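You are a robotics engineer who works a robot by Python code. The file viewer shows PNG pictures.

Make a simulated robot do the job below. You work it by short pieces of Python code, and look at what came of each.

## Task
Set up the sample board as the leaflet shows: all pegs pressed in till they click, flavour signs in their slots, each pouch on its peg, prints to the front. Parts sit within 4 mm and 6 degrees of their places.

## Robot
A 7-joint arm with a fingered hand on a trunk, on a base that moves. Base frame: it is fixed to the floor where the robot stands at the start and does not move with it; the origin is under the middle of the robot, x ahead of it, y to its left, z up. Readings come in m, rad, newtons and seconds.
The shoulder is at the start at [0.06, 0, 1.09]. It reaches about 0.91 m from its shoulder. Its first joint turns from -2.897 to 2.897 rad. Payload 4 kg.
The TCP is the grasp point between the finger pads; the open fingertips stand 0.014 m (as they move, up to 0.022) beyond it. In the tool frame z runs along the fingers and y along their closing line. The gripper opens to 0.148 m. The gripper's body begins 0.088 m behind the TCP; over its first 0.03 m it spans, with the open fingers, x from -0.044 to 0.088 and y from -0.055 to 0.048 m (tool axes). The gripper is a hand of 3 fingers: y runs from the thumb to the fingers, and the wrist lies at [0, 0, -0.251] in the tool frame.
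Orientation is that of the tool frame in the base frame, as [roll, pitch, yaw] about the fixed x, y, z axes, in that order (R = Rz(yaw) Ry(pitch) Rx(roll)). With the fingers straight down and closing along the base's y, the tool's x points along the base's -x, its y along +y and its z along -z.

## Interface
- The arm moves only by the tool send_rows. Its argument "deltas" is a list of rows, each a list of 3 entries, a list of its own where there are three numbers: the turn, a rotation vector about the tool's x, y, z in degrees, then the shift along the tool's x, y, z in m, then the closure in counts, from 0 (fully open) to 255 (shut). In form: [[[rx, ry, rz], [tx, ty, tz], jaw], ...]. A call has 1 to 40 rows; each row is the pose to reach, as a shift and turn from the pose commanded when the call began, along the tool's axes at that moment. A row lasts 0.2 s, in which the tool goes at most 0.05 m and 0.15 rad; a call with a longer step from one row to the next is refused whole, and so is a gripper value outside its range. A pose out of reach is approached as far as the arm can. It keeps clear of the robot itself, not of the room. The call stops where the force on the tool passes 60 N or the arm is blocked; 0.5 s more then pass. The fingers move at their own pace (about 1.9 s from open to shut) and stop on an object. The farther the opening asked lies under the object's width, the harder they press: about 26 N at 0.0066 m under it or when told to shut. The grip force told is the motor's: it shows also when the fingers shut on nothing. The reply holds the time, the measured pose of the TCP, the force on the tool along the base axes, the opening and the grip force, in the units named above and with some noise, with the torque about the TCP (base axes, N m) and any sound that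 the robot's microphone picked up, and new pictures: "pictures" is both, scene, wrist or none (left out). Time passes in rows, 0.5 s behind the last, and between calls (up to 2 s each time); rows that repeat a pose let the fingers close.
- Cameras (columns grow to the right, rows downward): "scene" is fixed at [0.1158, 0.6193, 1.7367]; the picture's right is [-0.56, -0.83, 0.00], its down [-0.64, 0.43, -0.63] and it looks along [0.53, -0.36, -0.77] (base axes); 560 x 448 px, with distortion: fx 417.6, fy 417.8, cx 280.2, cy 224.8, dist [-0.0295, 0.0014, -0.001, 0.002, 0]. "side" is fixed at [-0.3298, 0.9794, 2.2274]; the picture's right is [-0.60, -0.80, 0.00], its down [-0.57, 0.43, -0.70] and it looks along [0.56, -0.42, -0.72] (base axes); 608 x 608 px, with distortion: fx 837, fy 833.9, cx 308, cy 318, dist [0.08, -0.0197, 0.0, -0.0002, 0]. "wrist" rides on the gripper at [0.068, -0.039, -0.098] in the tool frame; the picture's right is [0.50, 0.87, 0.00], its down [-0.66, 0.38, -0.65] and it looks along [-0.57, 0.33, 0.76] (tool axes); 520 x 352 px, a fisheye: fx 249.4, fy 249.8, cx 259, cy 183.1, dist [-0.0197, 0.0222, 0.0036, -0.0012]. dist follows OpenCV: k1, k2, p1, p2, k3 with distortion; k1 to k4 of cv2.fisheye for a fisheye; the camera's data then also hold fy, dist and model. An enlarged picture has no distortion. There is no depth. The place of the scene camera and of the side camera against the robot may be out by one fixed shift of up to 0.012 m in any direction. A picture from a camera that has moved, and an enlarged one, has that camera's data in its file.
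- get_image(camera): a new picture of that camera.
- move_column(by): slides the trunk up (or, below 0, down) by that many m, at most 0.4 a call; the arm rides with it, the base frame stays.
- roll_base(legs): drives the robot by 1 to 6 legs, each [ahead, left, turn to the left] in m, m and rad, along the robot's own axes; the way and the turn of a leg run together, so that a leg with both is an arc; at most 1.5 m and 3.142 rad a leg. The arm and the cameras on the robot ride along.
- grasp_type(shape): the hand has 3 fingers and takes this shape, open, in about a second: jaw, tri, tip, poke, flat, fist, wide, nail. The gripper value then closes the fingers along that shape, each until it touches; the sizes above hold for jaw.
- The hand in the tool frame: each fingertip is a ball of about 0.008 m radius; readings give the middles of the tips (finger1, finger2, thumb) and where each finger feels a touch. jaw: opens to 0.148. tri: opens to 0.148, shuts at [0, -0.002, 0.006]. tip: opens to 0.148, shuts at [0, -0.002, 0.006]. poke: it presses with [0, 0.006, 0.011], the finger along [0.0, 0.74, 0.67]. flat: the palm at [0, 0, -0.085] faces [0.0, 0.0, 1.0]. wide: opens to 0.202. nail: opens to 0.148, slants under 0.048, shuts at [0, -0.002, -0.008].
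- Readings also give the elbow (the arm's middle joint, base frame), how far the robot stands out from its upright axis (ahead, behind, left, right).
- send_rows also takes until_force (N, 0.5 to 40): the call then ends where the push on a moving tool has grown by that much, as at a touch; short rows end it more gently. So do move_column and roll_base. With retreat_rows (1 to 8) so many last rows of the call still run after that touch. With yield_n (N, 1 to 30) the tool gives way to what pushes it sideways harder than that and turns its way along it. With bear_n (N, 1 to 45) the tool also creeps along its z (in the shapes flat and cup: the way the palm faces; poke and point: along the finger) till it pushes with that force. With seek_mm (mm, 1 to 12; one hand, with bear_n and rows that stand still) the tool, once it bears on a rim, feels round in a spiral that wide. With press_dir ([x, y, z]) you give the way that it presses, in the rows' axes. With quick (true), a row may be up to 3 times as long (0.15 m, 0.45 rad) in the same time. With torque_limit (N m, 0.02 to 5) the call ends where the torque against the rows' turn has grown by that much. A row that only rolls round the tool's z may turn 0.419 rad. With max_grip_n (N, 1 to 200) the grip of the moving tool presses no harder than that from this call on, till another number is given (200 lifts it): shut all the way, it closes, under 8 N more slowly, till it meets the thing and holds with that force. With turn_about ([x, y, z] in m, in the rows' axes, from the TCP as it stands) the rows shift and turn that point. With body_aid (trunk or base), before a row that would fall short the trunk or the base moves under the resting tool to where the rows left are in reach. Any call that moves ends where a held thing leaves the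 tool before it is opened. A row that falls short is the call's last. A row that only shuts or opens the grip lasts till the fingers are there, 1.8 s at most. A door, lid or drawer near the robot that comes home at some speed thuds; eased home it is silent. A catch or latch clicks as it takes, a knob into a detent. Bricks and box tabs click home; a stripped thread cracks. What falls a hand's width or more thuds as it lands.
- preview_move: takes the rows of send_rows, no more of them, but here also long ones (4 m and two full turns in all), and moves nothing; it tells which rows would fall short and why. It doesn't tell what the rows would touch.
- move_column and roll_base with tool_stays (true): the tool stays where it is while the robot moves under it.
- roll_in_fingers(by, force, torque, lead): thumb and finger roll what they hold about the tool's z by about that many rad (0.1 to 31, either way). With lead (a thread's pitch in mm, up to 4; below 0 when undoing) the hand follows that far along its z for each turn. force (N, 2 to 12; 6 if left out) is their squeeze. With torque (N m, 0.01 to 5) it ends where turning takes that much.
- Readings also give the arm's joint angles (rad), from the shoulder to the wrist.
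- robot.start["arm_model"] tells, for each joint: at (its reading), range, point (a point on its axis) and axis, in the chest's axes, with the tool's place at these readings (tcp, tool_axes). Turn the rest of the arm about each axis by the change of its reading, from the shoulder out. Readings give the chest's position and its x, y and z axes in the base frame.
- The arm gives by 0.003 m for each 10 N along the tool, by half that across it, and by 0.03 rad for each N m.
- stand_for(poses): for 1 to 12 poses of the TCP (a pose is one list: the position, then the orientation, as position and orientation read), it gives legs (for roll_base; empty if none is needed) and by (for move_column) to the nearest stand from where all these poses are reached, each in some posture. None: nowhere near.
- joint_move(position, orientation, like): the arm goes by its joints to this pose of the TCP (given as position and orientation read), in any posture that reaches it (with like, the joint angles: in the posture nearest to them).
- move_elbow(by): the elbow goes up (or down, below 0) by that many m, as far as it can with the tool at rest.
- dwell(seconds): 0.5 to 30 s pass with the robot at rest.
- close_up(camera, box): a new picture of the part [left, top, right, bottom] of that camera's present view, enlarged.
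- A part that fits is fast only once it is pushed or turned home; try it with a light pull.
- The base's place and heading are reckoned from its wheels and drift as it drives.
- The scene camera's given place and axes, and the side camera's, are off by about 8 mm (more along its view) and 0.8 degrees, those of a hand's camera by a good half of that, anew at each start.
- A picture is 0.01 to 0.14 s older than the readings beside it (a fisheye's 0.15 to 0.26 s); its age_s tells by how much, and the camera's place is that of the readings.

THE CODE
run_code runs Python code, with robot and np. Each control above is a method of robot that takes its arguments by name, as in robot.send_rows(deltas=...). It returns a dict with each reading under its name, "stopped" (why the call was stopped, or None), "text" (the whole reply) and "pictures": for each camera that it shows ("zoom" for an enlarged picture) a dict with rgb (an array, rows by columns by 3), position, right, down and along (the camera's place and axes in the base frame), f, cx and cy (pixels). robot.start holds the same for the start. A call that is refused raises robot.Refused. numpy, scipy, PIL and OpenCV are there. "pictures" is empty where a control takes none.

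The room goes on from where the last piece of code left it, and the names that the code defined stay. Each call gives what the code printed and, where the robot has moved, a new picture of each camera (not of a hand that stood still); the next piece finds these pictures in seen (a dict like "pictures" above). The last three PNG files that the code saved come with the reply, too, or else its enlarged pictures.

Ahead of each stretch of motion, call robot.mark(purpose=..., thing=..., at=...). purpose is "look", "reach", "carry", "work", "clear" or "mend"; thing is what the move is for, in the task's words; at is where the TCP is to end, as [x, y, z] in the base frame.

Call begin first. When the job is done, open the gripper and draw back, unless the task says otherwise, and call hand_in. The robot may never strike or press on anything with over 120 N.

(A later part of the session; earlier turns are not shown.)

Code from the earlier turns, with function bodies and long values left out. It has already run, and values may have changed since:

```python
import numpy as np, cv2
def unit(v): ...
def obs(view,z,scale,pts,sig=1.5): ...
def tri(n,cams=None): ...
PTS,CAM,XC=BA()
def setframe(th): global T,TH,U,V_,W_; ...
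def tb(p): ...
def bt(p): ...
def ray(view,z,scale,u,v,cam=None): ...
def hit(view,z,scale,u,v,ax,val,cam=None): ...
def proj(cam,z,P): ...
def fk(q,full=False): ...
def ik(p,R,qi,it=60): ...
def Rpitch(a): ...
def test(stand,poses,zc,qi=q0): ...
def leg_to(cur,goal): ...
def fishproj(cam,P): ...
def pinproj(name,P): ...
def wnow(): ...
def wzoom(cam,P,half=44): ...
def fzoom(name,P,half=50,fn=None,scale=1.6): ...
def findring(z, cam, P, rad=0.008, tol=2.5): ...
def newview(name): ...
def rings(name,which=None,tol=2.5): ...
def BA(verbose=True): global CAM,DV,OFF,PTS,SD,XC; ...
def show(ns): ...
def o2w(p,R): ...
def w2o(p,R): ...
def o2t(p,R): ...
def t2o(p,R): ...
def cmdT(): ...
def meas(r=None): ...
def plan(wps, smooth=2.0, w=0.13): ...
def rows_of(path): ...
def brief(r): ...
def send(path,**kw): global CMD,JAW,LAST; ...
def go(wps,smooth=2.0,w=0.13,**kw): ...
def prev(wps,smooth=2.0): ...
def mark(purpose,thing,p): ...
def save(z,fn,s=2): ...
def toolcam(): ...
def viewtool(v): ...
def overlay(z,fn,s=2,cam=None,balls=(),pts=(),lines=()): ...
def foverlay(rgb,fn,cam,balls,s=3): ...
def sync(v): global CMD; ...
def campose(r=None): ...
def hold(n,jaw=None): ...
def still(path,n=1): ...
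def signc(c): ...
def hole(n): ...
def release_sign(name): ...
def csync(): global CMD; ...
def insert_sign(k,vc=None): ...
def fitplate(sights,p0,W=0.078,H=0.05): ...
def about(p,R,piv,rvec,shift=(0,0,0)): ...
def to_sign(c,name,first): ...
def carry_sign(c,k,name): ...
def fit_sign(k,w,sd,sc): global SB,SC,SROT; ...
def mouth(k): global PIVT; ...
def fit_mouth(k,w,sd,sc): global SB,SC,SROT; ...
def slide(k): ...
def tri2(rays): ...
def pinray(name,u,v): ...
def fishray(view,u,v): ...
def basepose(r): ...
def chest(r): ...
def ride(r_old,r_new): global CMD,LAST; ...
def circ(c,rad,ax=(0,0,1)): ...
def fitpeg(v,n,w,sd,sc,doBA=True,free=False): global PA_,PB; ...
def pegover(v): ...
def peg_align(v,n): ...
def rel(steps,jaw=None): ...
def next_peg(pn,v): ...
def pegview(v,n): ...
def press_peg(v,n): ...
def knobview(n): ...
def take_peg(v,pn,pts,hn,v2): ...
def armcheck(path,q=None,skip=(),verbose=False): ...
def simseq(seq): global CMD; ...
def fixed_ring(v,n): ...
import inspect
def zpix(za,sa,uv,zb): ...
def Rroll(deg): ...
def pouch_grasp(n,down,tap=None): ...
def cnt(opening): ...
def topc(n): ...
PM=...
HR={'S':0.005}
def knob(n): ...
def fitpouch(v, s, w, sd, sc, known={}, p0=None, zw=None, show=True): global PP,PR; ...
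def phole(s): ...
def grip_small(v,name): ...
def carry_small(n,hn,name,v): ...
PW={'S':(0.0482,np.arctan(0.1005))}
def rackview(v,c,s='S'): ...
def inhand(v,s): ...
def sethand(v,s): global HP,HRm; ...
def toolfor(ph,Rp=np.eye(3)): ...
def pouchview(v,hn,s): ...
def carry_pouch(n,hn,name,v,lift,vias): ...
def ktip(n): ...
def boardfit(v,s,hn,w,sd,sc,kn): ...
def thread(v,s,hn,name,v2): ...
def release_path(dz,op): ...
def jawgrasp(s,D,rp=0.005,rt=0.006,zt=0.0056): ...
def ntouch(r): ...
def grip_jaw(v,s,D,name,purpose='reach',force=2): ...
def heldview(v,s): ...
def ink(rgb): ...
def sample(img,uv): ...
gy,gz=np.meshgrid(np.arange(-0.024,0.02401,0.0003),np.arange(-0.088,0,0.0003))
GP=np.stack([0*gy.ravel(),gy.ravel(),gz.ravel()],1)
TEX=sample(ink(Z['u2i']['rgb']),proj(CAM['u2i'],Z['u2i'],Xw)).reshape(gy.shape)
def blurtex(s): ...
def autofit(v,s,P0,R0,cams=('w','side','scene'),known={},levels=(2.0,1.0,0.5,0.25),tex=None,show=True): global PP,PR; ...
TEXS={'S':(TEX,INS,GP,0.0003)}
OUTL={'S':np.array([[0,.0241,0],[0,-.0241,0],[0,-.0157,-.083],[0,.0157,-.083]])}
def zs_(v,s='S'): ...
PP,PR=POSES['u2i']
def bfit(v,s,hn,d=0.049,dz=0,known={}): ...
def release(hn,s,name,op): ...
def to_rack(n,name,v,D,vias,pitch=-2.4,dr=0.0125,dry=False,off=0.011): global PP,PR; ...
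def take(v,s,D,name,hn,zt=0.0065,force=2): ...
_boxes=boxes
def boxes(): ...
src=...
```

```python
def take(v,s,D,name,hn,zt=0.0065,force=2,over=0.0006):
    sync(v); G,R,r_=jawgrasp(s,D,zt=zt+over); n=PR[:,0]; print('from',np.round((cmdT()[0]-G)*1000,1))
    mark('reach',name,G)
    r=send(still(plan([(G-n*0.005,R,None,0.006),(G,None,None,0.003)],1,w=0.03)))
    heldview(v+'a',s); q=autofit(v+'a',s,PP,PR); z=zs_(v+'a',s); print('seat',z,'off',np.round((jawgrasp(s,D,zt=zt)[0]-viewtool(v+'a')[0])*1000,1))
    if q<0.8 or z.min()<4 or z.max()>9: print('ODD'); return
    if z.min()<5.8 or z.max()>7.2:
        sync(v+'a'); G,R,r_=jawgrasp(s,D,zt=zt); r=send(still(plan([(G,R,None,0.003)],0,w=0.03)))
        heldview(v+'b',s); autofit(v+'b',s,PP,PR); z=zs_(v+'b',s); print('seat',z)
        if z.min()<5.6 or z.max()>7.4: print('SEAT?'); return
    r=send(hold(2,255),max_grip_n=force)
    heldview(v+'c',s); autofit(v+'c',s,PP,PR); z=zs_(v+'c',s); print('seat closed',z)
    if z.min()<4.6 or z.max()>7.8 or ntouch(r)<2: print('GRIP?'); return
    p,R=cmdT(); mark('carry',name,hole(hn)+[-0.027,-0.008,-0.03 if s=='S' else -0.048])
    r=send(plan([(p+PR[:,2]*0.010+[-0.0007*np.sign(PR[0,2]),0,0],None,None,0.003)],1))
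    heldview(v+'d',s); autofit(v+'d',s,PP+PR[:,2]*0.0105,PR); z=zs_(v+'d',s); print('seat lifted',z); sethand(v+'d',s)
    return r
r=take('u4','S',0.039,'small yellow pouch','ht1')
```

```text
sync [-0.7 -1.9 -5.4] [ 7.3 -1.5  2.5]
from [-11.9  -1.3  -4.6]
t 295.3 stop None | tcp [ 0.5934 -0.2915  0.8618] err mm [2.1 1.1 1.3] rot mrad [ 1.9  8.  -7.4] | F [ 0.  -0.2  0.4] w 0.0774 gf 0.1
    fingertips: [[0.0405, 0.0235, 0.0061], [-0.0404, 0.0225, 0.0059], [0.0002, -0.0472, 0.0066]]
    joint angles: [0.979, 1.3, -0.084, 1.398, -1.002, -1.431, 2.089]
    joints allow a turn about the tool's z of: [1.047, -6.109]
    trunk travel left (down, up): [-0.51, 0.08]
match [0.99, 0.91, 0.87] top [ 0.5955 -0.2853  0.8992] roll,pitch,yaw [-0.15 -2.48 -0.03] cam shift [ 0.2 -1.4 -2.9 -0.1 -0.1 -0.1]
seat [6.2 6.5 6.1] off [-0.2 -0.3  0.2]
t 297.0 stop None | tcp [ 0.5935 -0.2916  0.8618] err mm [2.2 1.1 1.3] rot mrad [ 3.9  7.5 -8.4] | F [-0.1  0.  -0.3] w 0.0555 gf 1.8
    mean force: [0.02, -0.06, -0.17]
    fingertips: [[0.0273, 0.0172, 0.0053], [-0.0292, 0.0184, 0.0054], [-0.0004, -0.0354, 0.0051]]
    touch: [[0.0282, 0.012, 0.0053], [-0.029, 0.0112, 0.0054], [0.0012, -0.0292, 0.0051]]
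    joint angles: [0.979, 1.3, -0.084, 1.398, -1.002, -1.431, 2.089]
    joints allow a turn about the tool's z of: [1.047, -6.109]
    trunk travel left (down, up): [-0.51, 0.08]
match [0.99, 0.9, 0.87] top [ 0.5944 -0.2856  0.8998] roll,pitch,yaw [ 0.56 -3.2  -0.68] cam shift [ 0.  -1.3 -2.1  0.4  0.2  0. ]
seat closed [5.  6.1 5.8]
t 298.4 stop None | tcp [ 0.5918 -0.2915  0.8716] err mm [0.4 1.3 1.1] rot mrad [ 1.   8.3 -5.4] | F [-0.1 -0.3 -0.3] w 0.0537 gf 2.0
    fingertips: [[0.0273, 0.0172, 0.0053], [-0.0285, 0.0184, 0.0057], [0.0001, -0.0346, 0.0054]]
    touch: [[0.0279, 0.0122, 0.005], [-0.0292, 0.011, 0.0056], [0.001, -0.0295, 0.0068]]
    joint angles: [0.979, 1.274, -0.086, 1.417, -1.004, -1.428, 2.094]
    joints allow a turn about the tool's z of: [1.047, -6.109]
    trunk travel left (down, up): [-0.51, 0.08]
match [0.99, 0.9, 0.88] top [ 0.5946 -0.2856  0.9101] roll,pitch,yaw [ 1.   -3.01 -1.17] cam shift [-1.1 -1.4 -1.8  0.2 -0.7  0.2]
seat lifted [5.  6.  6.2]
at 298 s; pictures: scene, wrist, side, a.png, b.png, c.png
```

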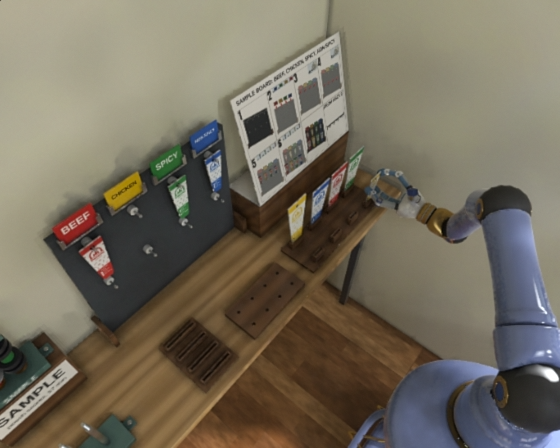

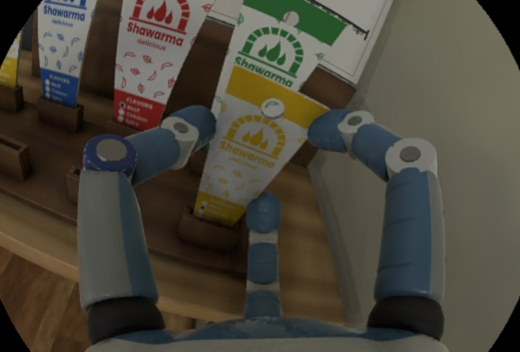

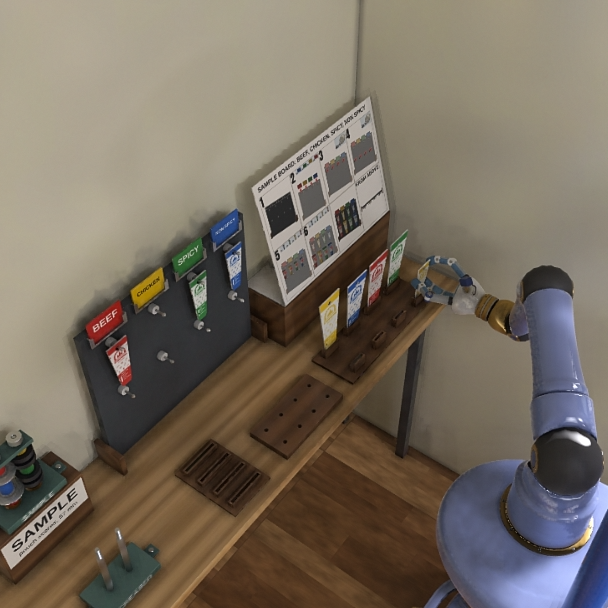

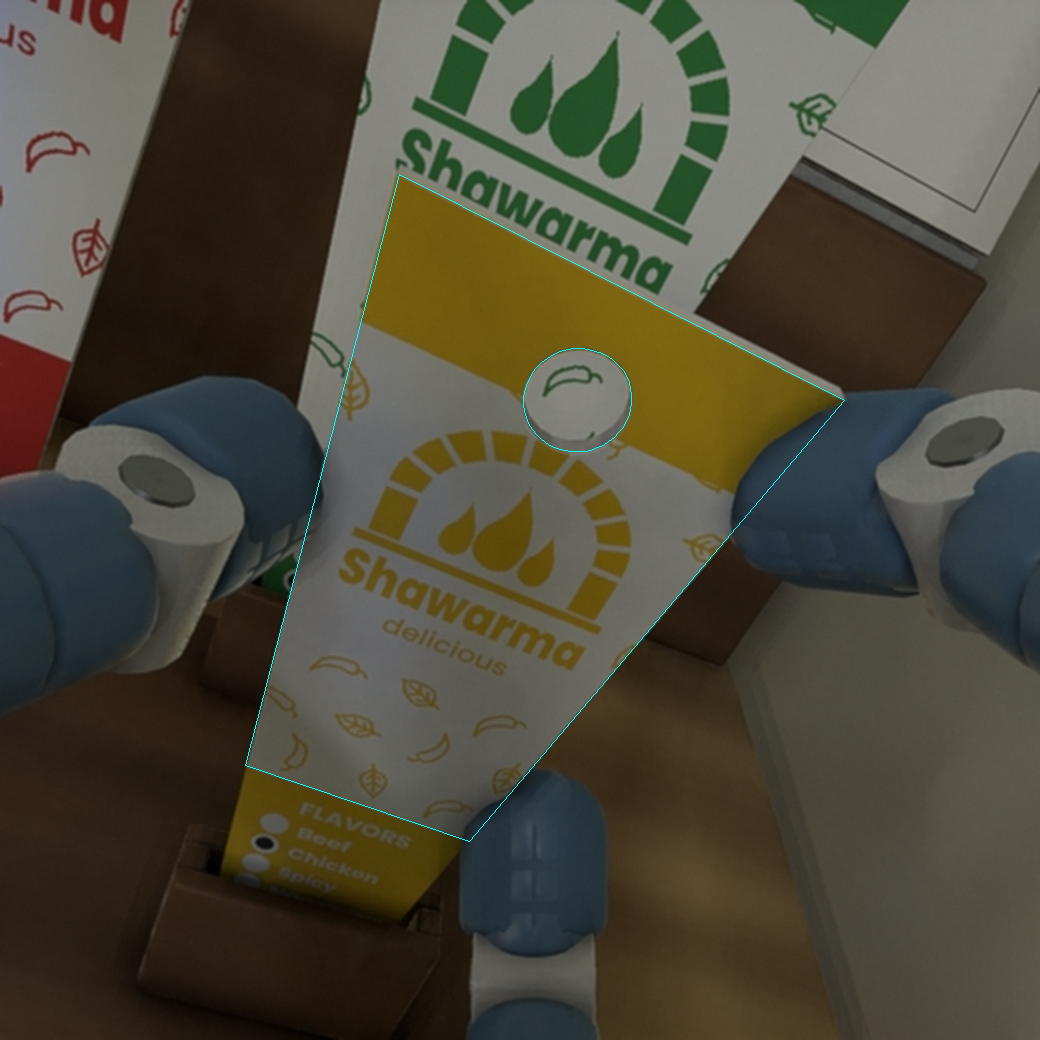

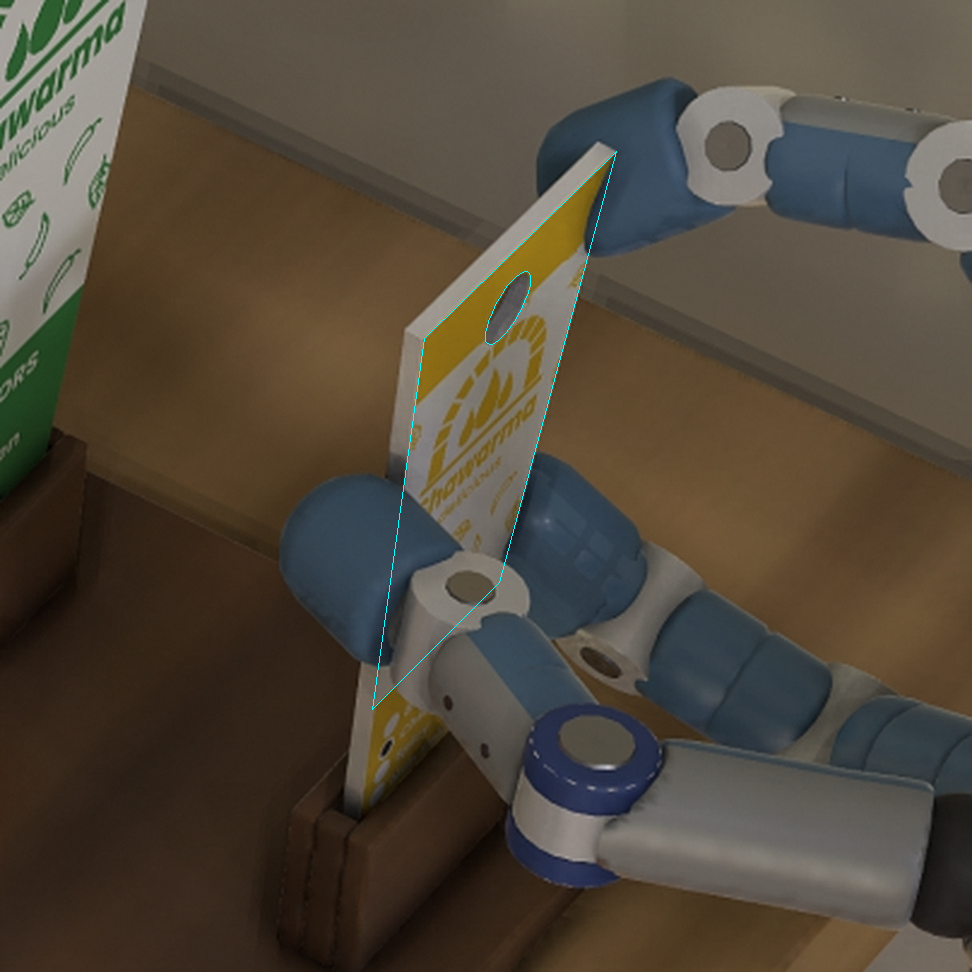

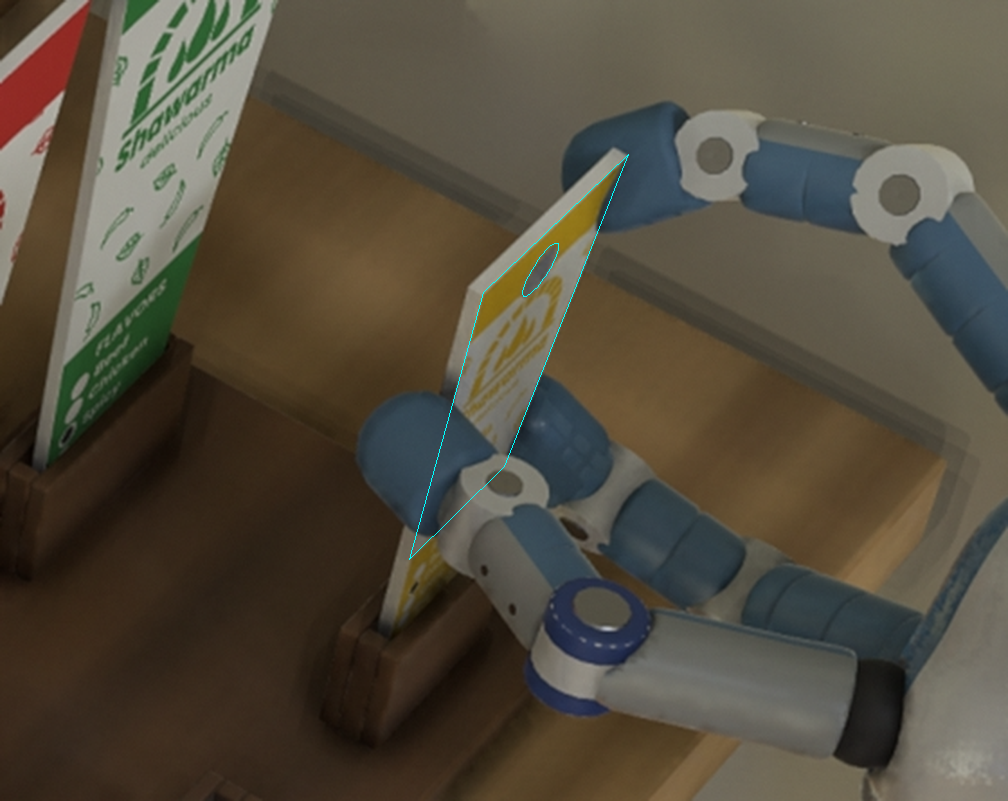

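```python
r=carry_pouch('Sy','ht1','small yellow pouch','v4',0.02,[(0.595,-0.16,0.965),(0.63,0.05,1.03)])
if r and not r['stopped']: bfit('v4','S','ht1',d=0.047)
```

```text
ik err 0.0001 q end [-0.03  0.77  0.41  1.71  0.37 -0.97  1.15] closest [('Lb', np.float64(0.05)), ('Lr', np.float64(0.058)), ('Ly', np.float64(0.061)), ('Lg', np.float64(0.062))]
t 304.7 stop None | tcp [0.8067 0.3076 1.0743] err mm [5.5 0.1 1.2] rot mrad [ 2.4  3.  -1.8] | F [-0.4  1.3  0.8] w 0.0524 gf 2.2
    fingertips: [[0.028, 0.0173, 0.0057], [-0.0275, 0.0182, 0.0068], [0.0001, -0.0346, 0.0054]]
    touch: [[0.0287, 0.0126, 0.0056], [-0.0288, 0.0111, 0.0059], [0.0002, -0.0286, 0.0056]]
    joint angles: [-0.04, 0.782, 0.398, 1.681, 0.374, -0.955, 1.148]
    joints allow a turn about the tool's z of: [3.491, -6.283]
    trunk travel left (down, up): [-0.51, 0.08]
match [1.0, 0.99, 0.99] top [0.8101 0.3169 1.1128] roll,pitch,yaw [-0.05  0.09  0.61] cam shift [ 0.2  0.4 -1.1 -0.7 -2.   0.6]
seat [5.6 6.5 6.3] hole from peg foot mm [-44.37   1.77   1.01]
at 305 s; pictures: scene, wrist, side, a.png, b.png, c.png
```

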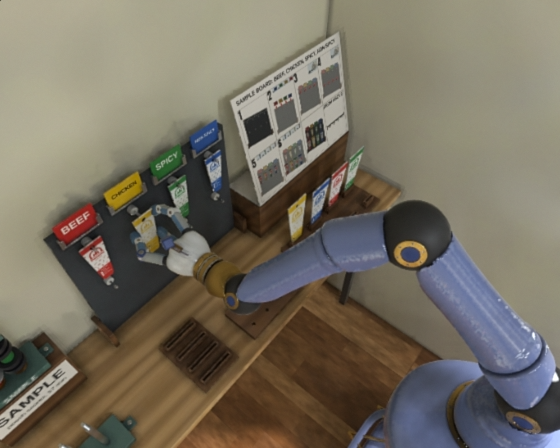

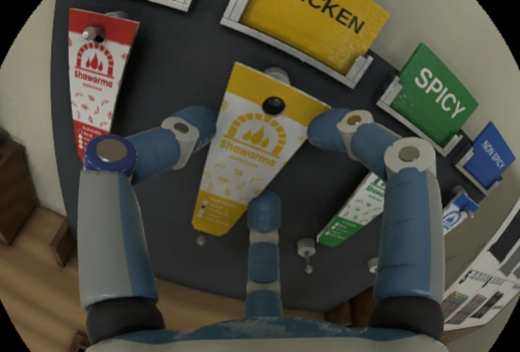

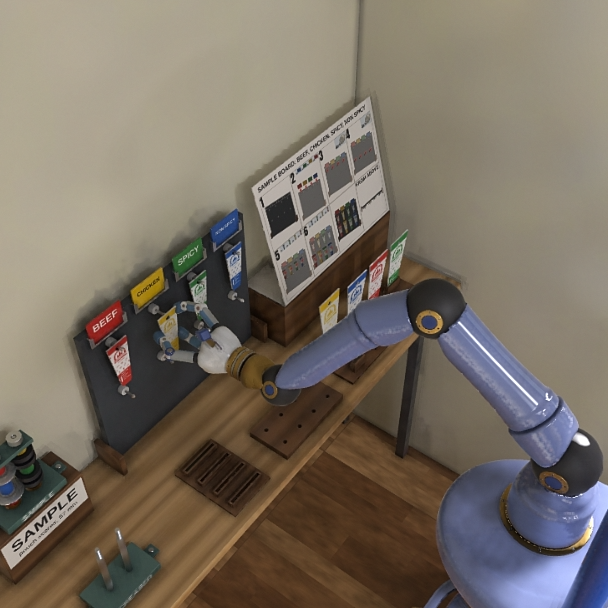

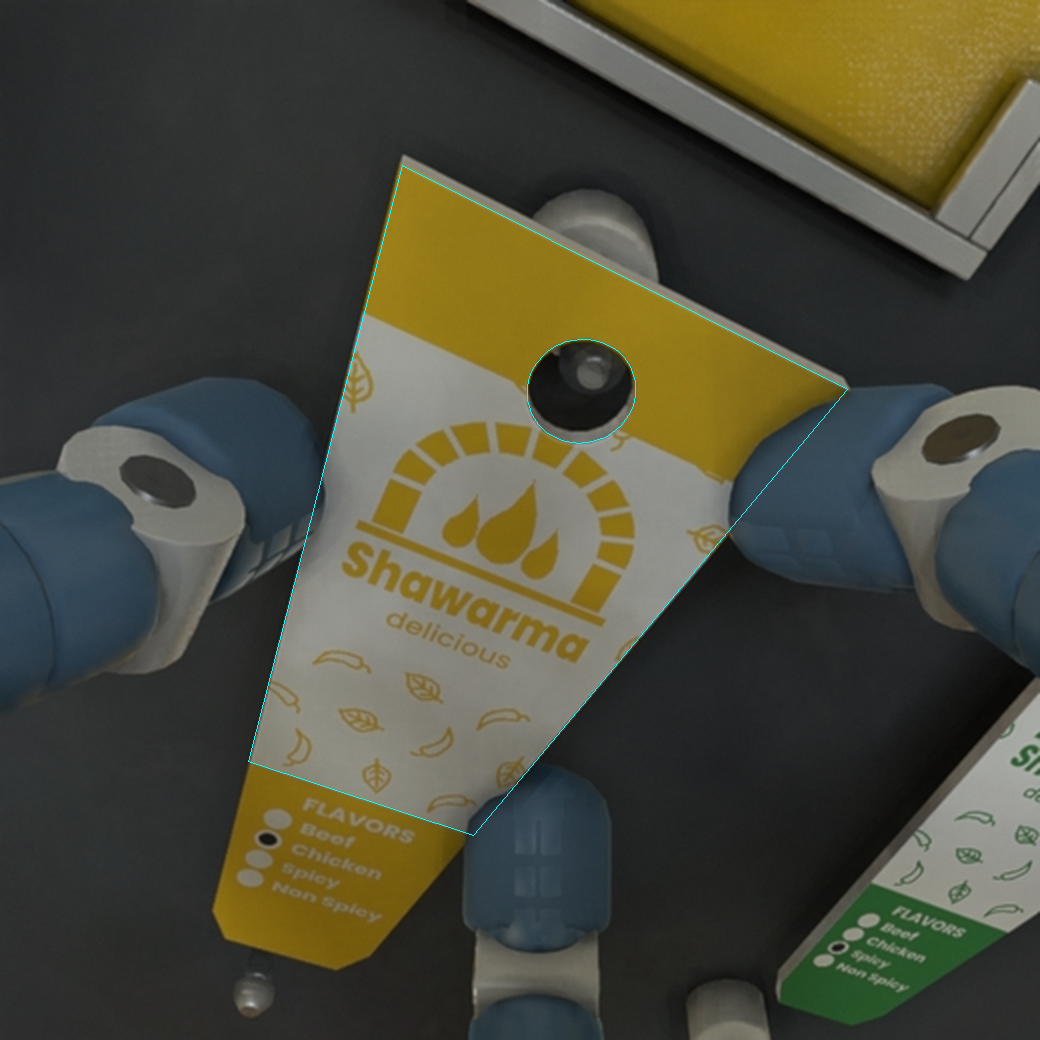

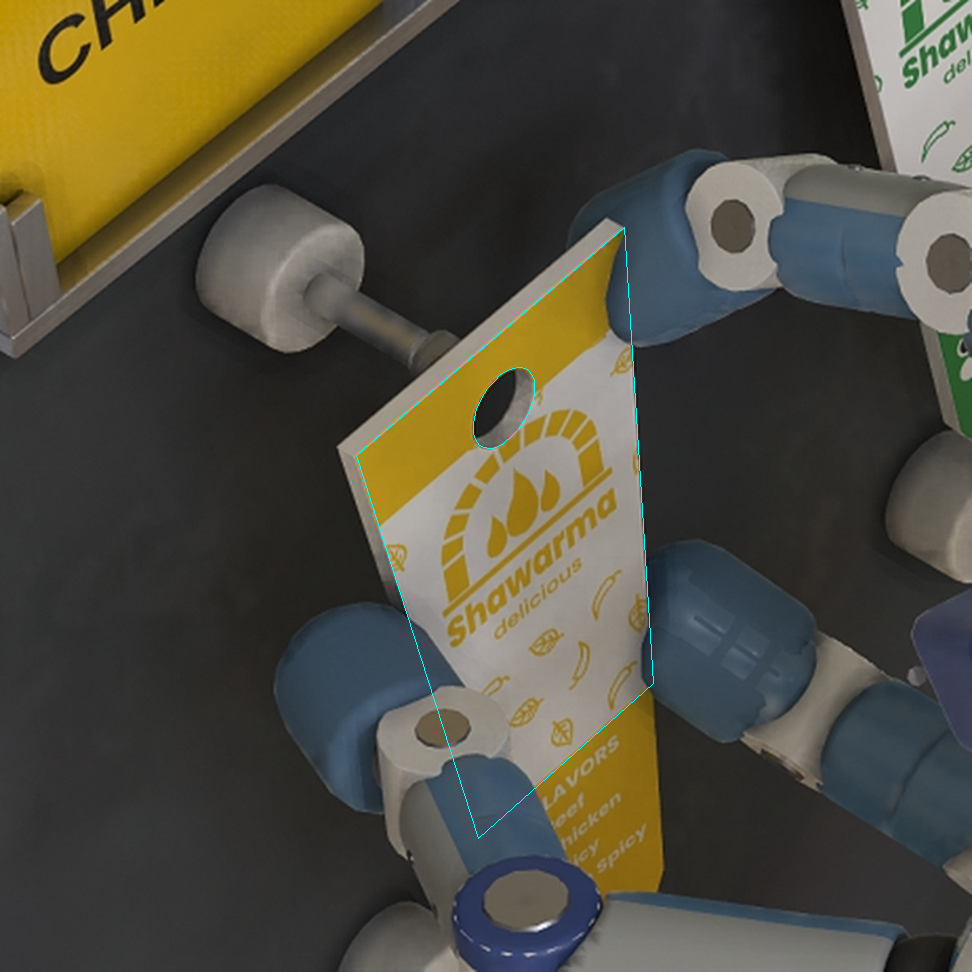

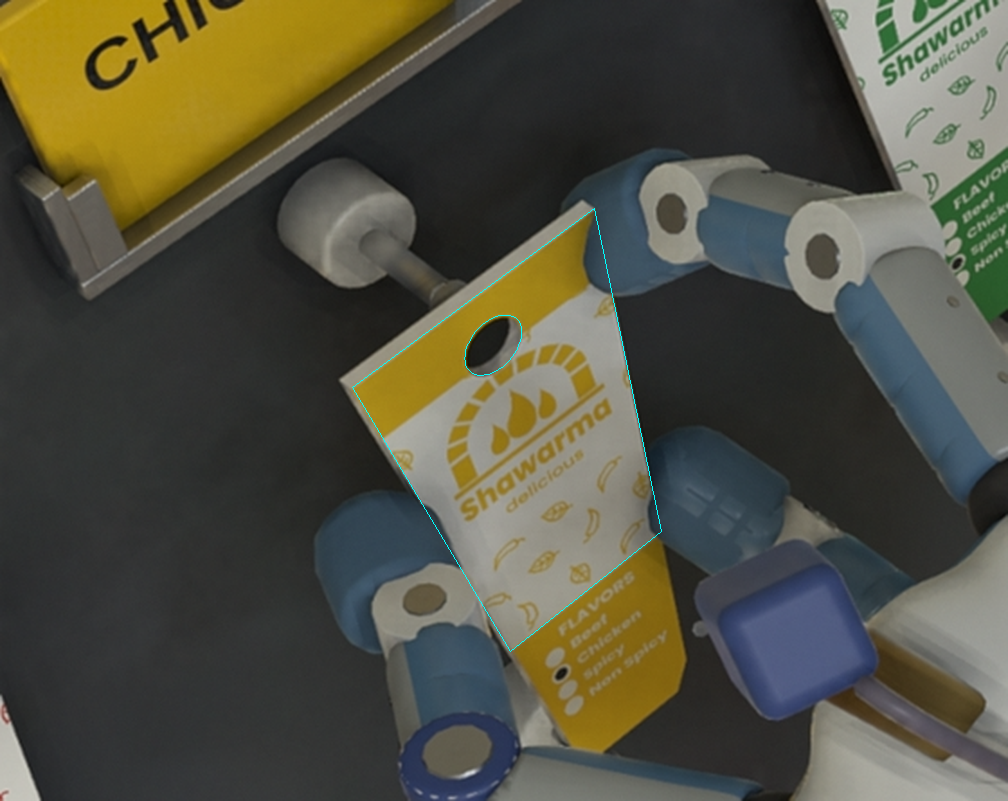

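```python
bfit('v4','S','ht1',d=0.0445,dz=0.001,known=dict(tht1=(591,373),khb1=(254,994)))
r=thread('v4','S','ht1','small yellow pouch','v4b')
if r and not r['stopped']: bfit('v4b','S','ht1',d=0.021,dz=-0.002)
```

```text
match [1.0, 0.99, 0.99] top [0.8101 0.3169 1.1129] roll,pitch,yaw [-0.    0.14  0.64] cam shift [ 0.2  0.4 -1.1 -0.3  1.4  1.1]
seat [5.5 6.5 6.3] hole from peg foot mm [-44.38   1.77   1.04]
sync [4.3 1.8 0.1] [2.8 2.6 1.9]
t 307.1 stop None | tcp [0.8292 0.308  1.0688] err mm [ 0.4  0.4 -0.8] rot mrad [-1.5  3.2 -8.5] | F [0.2 0.5 0.6] w 0.0524 gf 2.0
    fingertips: [[0.028, 0.0173, 0.0057], [-0.0285, 0.0164, 0.006], [0.0001, -0.0346, 0.0054]]
    touch: [[0.0273, 0.0127, 0.0058], [-0.0289, 0.0109, 0.0059], [0.0016, -0.0295, 0.0065]]
    joint angles: [-0.052, 0.84, 0.386, 1.573, 0.393, -0.916, 1.117]
    joints allow a turn about the tool's z of: [3.491, -6.283]
    trunk travel left (down, up): [-0.51, 0.08]
match [0.99, 0.96, 0.98] top [0.8336 0.3145 1.1095] roll,pitch,yaw [ 0.62  0.01 -0.27] cam shift [-0.7 -1.2 -0.7 -0.4 -2.1  1.1]
seat [5.6 6.5 6.3] hole from peg foot mm [-20.8   -0.49  -2.29]
at 307 s; pictures: scene, wrist, side, a.png, b.png, c.png
```

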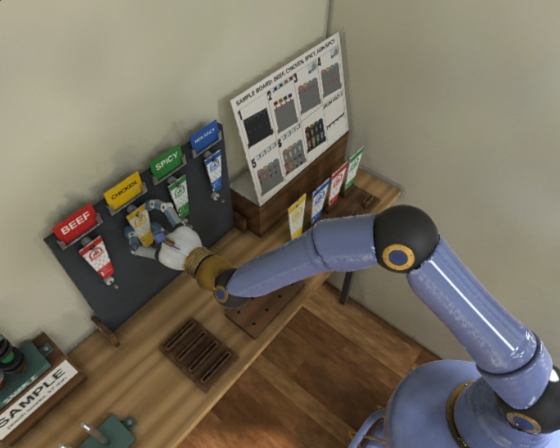

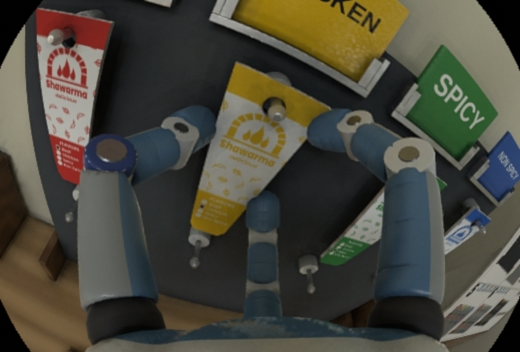

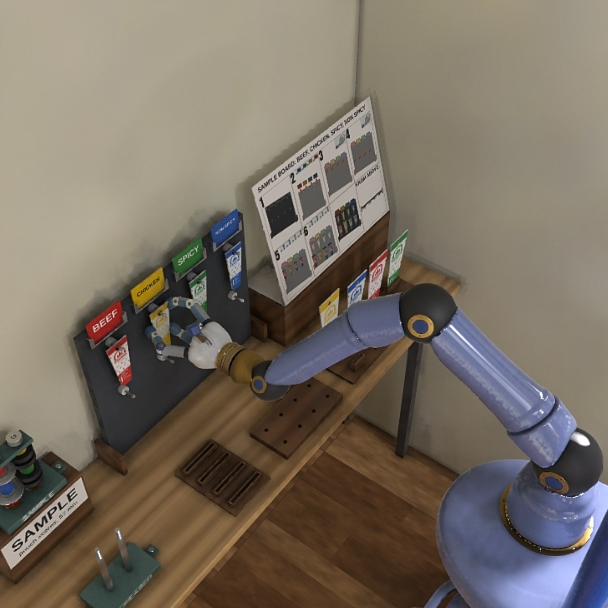

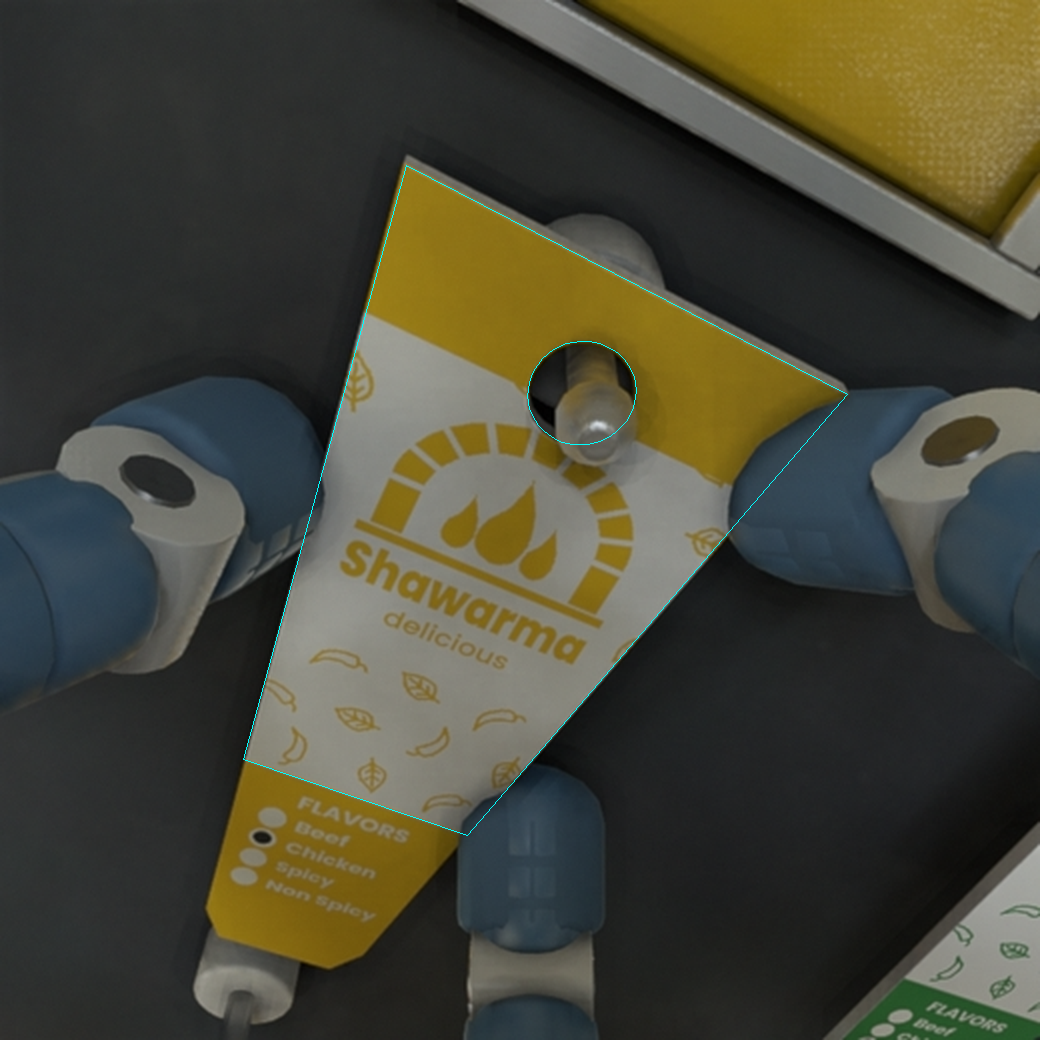

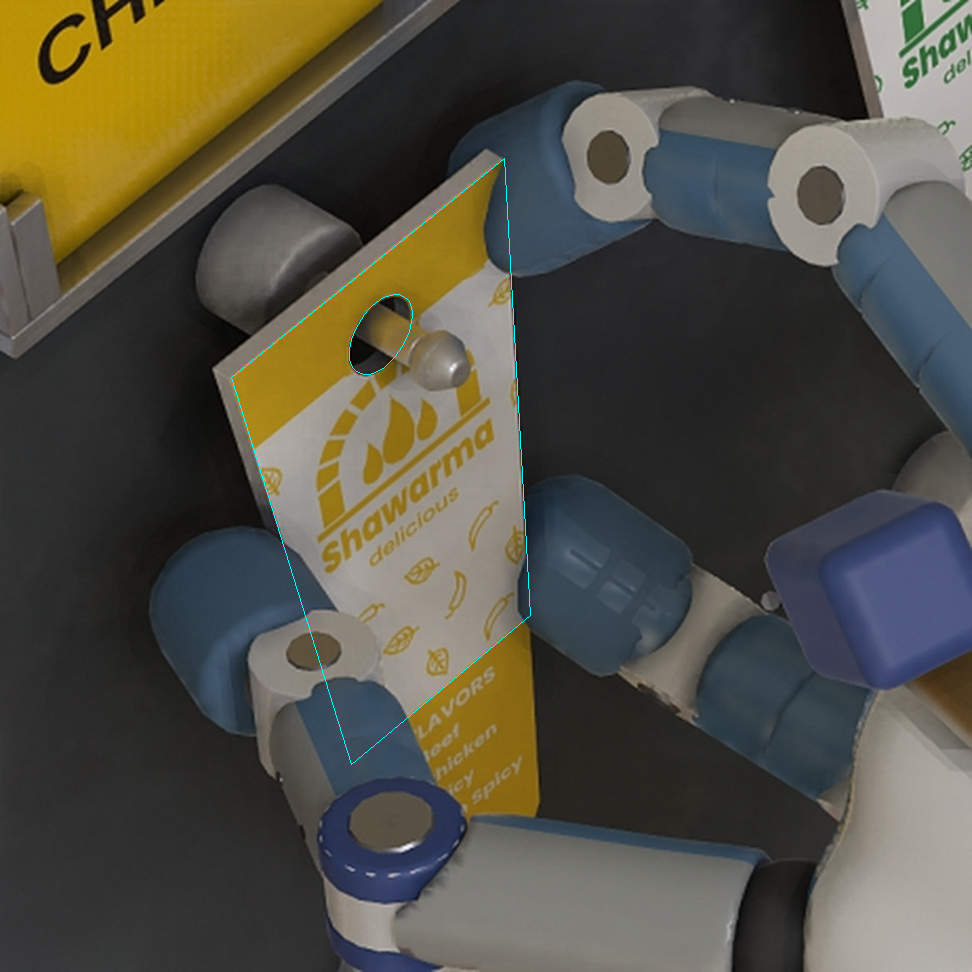

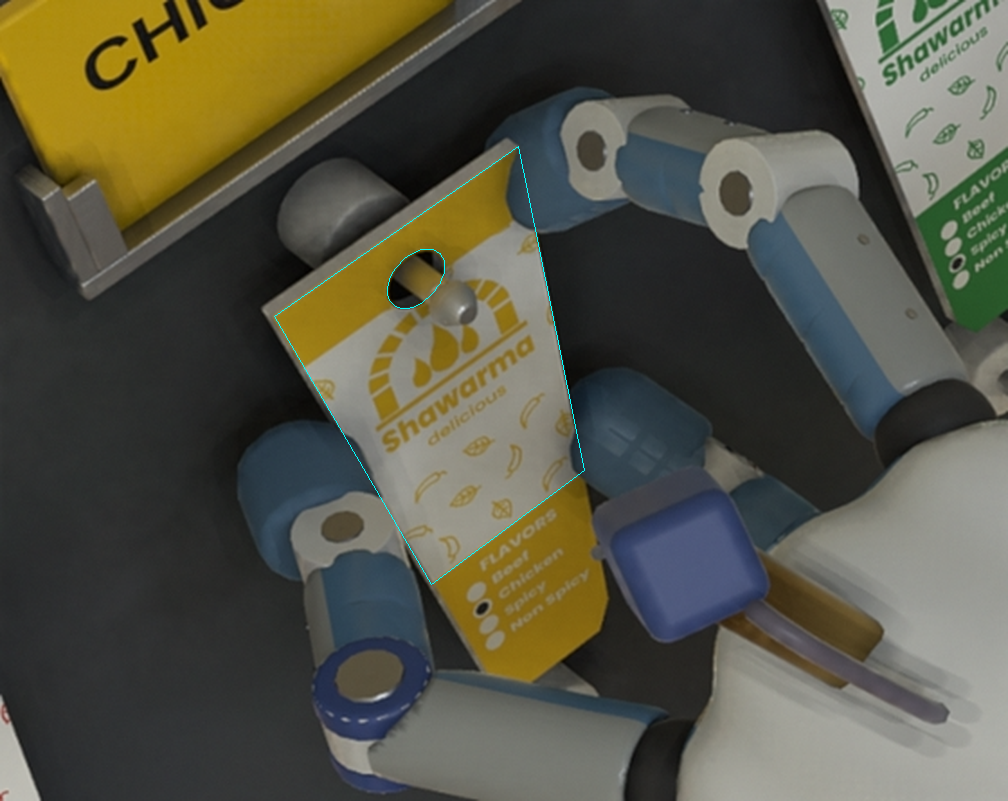

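```python
r=release('ht1','S','small yellow pouch',0.078)
pouchview('v4c','ht1','S'); q=bfit('v4c','S','ht1',d=0.021,dz=-0.003)
for n in ['ftFb','ftFt','ftBt','ftFb2','ftFt2','ftBt2','ptFL','ptBL']: print(n,tb(PTS[n]))
PW['L']=(0.0722,np.arctan(0.1005))
PM['L']={k:list(np.array(v)*1.5) for k,v in PM['S'].items()}; PM['L']['h']=[0,0,-0.016]; HR['L']=0.0055
INSL=(np.abs(gy)<0.0241+gz*0.1005-0.0008)&(gz<-0.0008)&(np.hypot(gy,gz+0.0119)>0.0065)&(gz>-0.0795)
TEXS['L']=(TEX,INSL,GP*1.5,0.00045); OUTL['L']=OUTL['S']*1.5
_b2=boxes
def boxes():
    B=_b2(); B['holders']=(np.array([.593,-.31,.78]),np.array([.61,-.003,.814])); return B
r=to_rack('Lg','large green pouch','u5',0.075,[(0.63,0.05,1.02),(0.585,-0.20,0.925)],dr=0.011,off=0.025,dry=True)
```

```text
settle [-0.2003  0.4874 -0.4068]
t 309.2 stop None | tcp [0.8294 0.3061 1.0691] err mm [ 0.8 -0.9  0. ] rot mrad [-1.4  2.6 -7.6] | F [ 0.1 -0.7  0.7] w 0.0765 gf 0.0
    fingertips: [[0.0402, 0.0235, 0.0064], [-0.0405, 0.0232, 0.0062], [0.0, -0.0459, 0.0064]]
    joint angles: [-0.052, 0.84, 0.386, 1.576, 0.389, -0.918, 1.119]
    joints allow a turn about the tool's z of: [3.491, -6.283]
    trunk travel left (down, up): [-0.51, 0.08]
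match [0.99, 0.96, 0.98] top [0.8336 0.3161 1.1088] roll,pitch,yaw [-1.33 -0.55 -0.71] cam shift [ 0.3  1.  -0.3 -0.9 -2.4  0.3]
seat [5.8 7.3 7.1] hole from peg foot mm [-20.73   0.7   -3.04]
ftFb [0.8153 0.4935 0.7841]
ftFt [0.8158 0.4933 0.8404]
ftBt [0.8888 0.4936 0.84  ]
ftFb2 [0.8142 0.4836 0.7845]
ftFt2 [0.8162 0.4823 0.84  ]
ftBt2 [0.889  0.4831 0.8402]
ptFL [0.5759 0.2655 0.7946]
ptBL [0.6755 0.2655 0.7948]
r 0.045836898942928105 opening 0.09767379788585621
ik err 0.0002 q end [ 0.89  1.31 -0.12  1.28 -0.93 -1.37  2.18] closest [('holders', np.float64(0.008)), ('Lr', np.float64(0.036)), ('Lb', np.float64(0.046)), ('Ly', np.float64(0.055))]
every row is in reach
fingertips at the last pose, as now bent (base frame): [[0.701, -0.132, 0.922], [0.702, -0.124, 0.842], [0.682, -0.062, 0.889]]
at 309 s; pictures: scene, wrist, side, a.png, b.png, c.png
```

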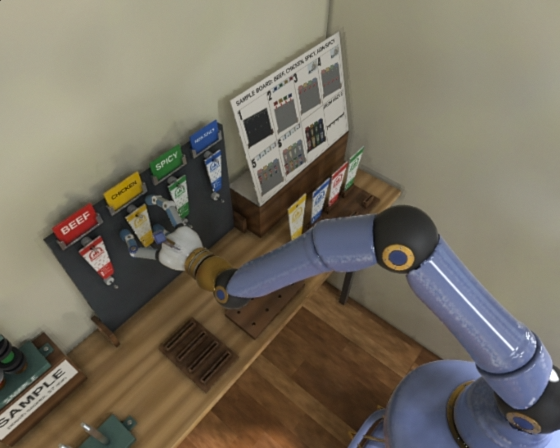

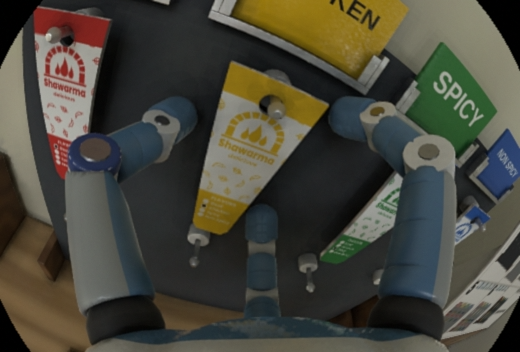

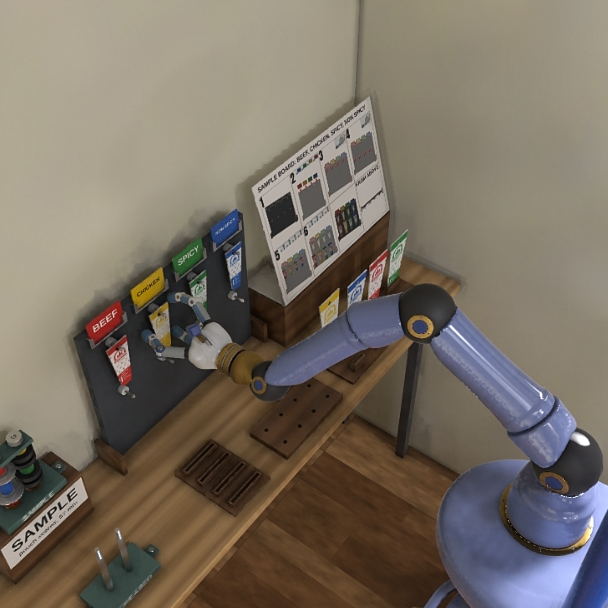

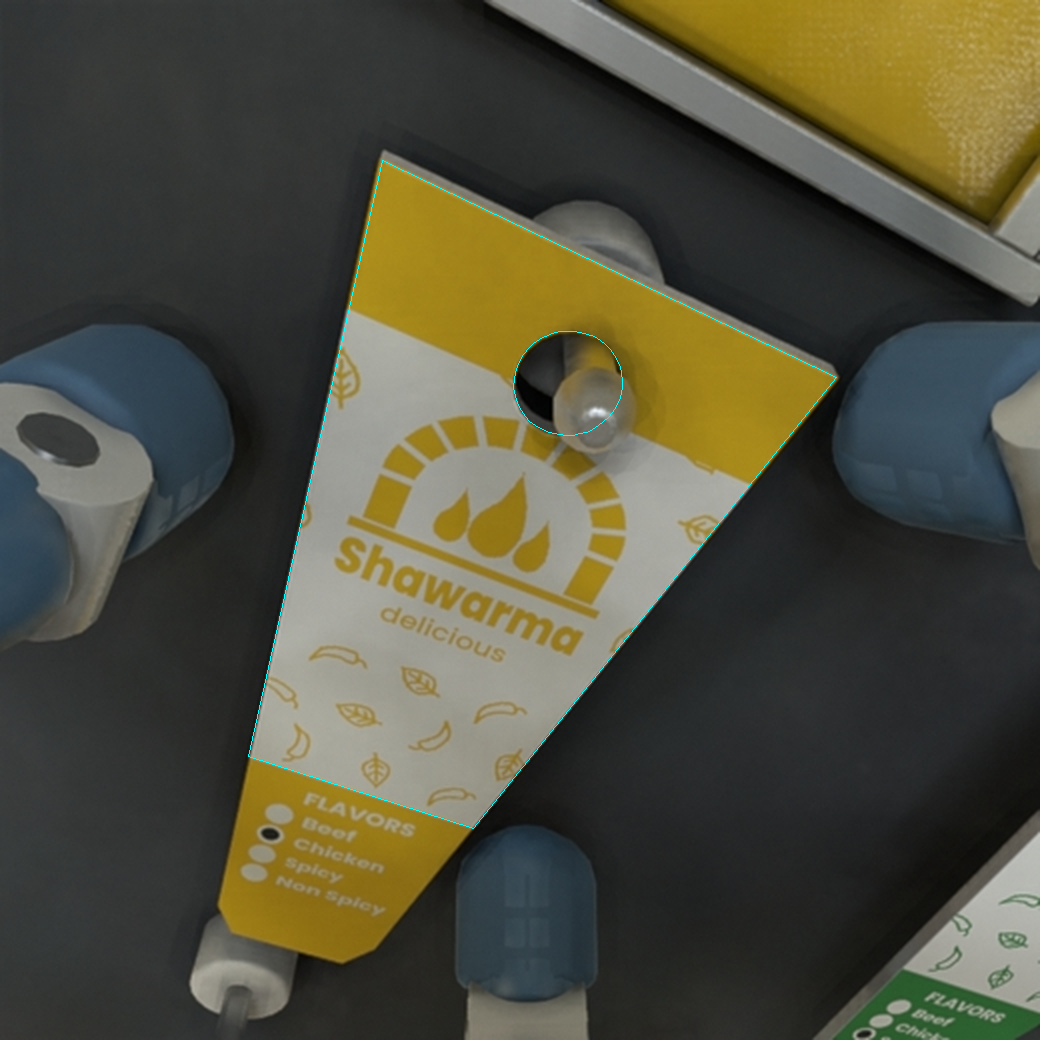

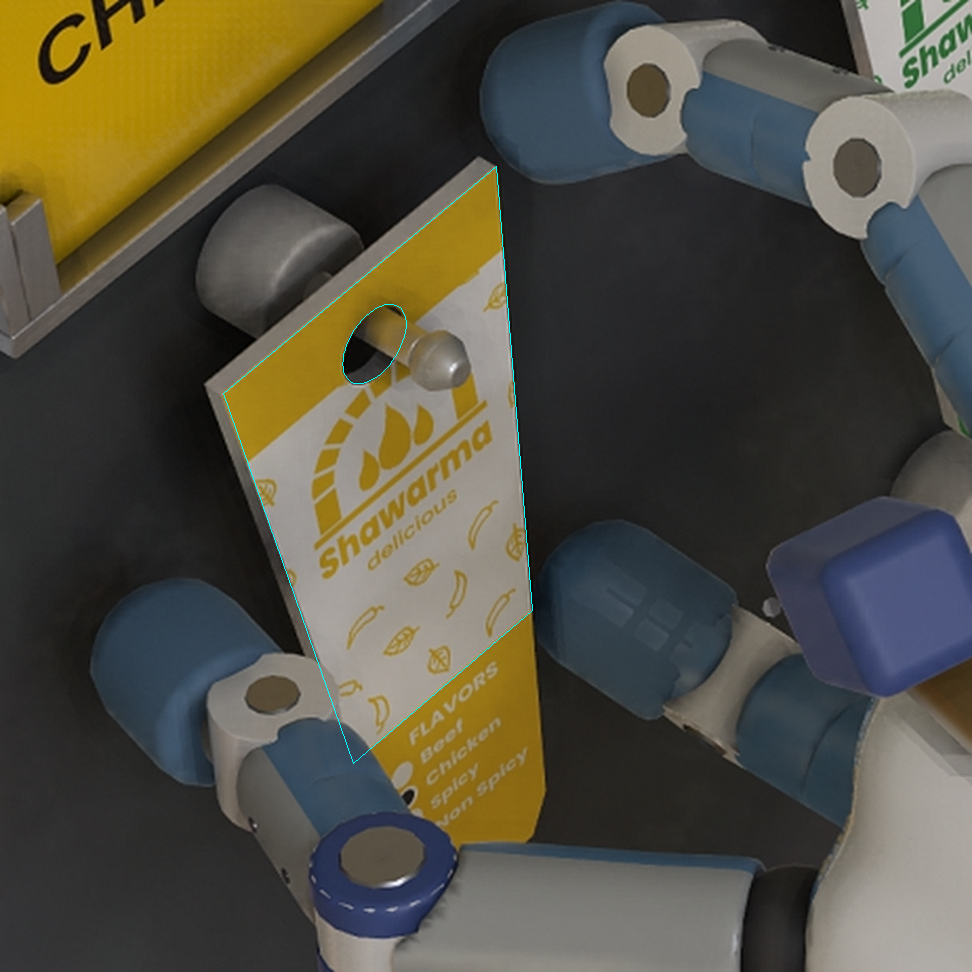

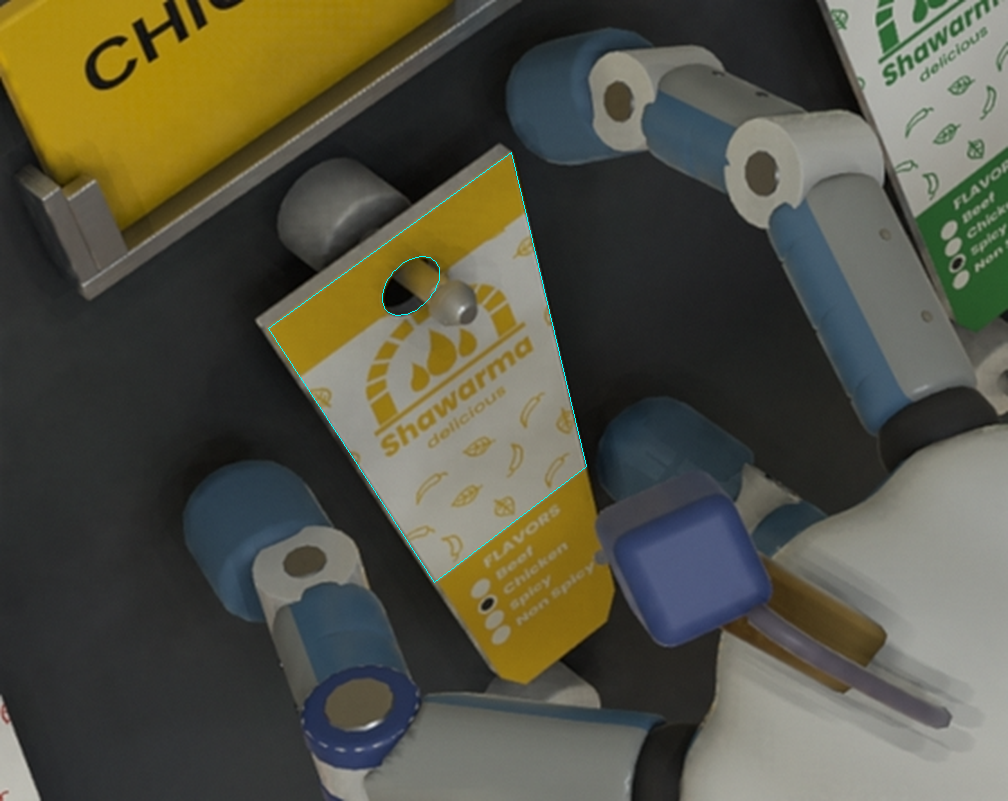

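```python
r=to_rack('Lg','large green pouch','u5',0.072,[(0.63,0.05,1.02),(0.585,-0.20,0.925)],dr=0.0106,off=0.02)
```

```text
r 0.04624228883908067 opening 0.09768457767816134
ik err 0.0002 q end [ 0.88  1.31 -0.12  1.27 -0.93 -1.36  2.19] closest [('holders', np.float64(0.011)), ('Lr', np.float64(0.032)), ('Lb', np.float64(0.046)), ('Ly', np.float64(0.055))]
t 314.5 stop None | tcp [ 0.643  -0.2958  0.8863] err mm [-1.7 -1.1  1.5] rot mrad [-7.6  1.9  1. ] | F [-0.3  0.5  0. ] w 0.0956 gf 0.1
    fingertips: [[0.0489, 0.0284, 0.0063], [-0.0478, 0.0278, 0.0063], [0.0003, -0.0558, 0.0057]]
    joint angles: [0.878, 1.3, -0.136, 1.285, -0.923, -1.368, 2.185]
    joints allow a turn about the tool's z of: [0.873, -6.109]
    trunk travel left (down, up): [-0.51, 0.08]
match [0.99, 0.99, 0.94] top [ 0.668  -0.2856  0.9561] roll,pitch,yaw [-0.01 -2.71  0.05] cam shift [-1.4 -2.8 -1.9 -0.8  0.4  0.7]
seat [32.4 32.9 32.5]
at 315 s; pictures: scene, wrist, side, a.png, b.png, c.png
```

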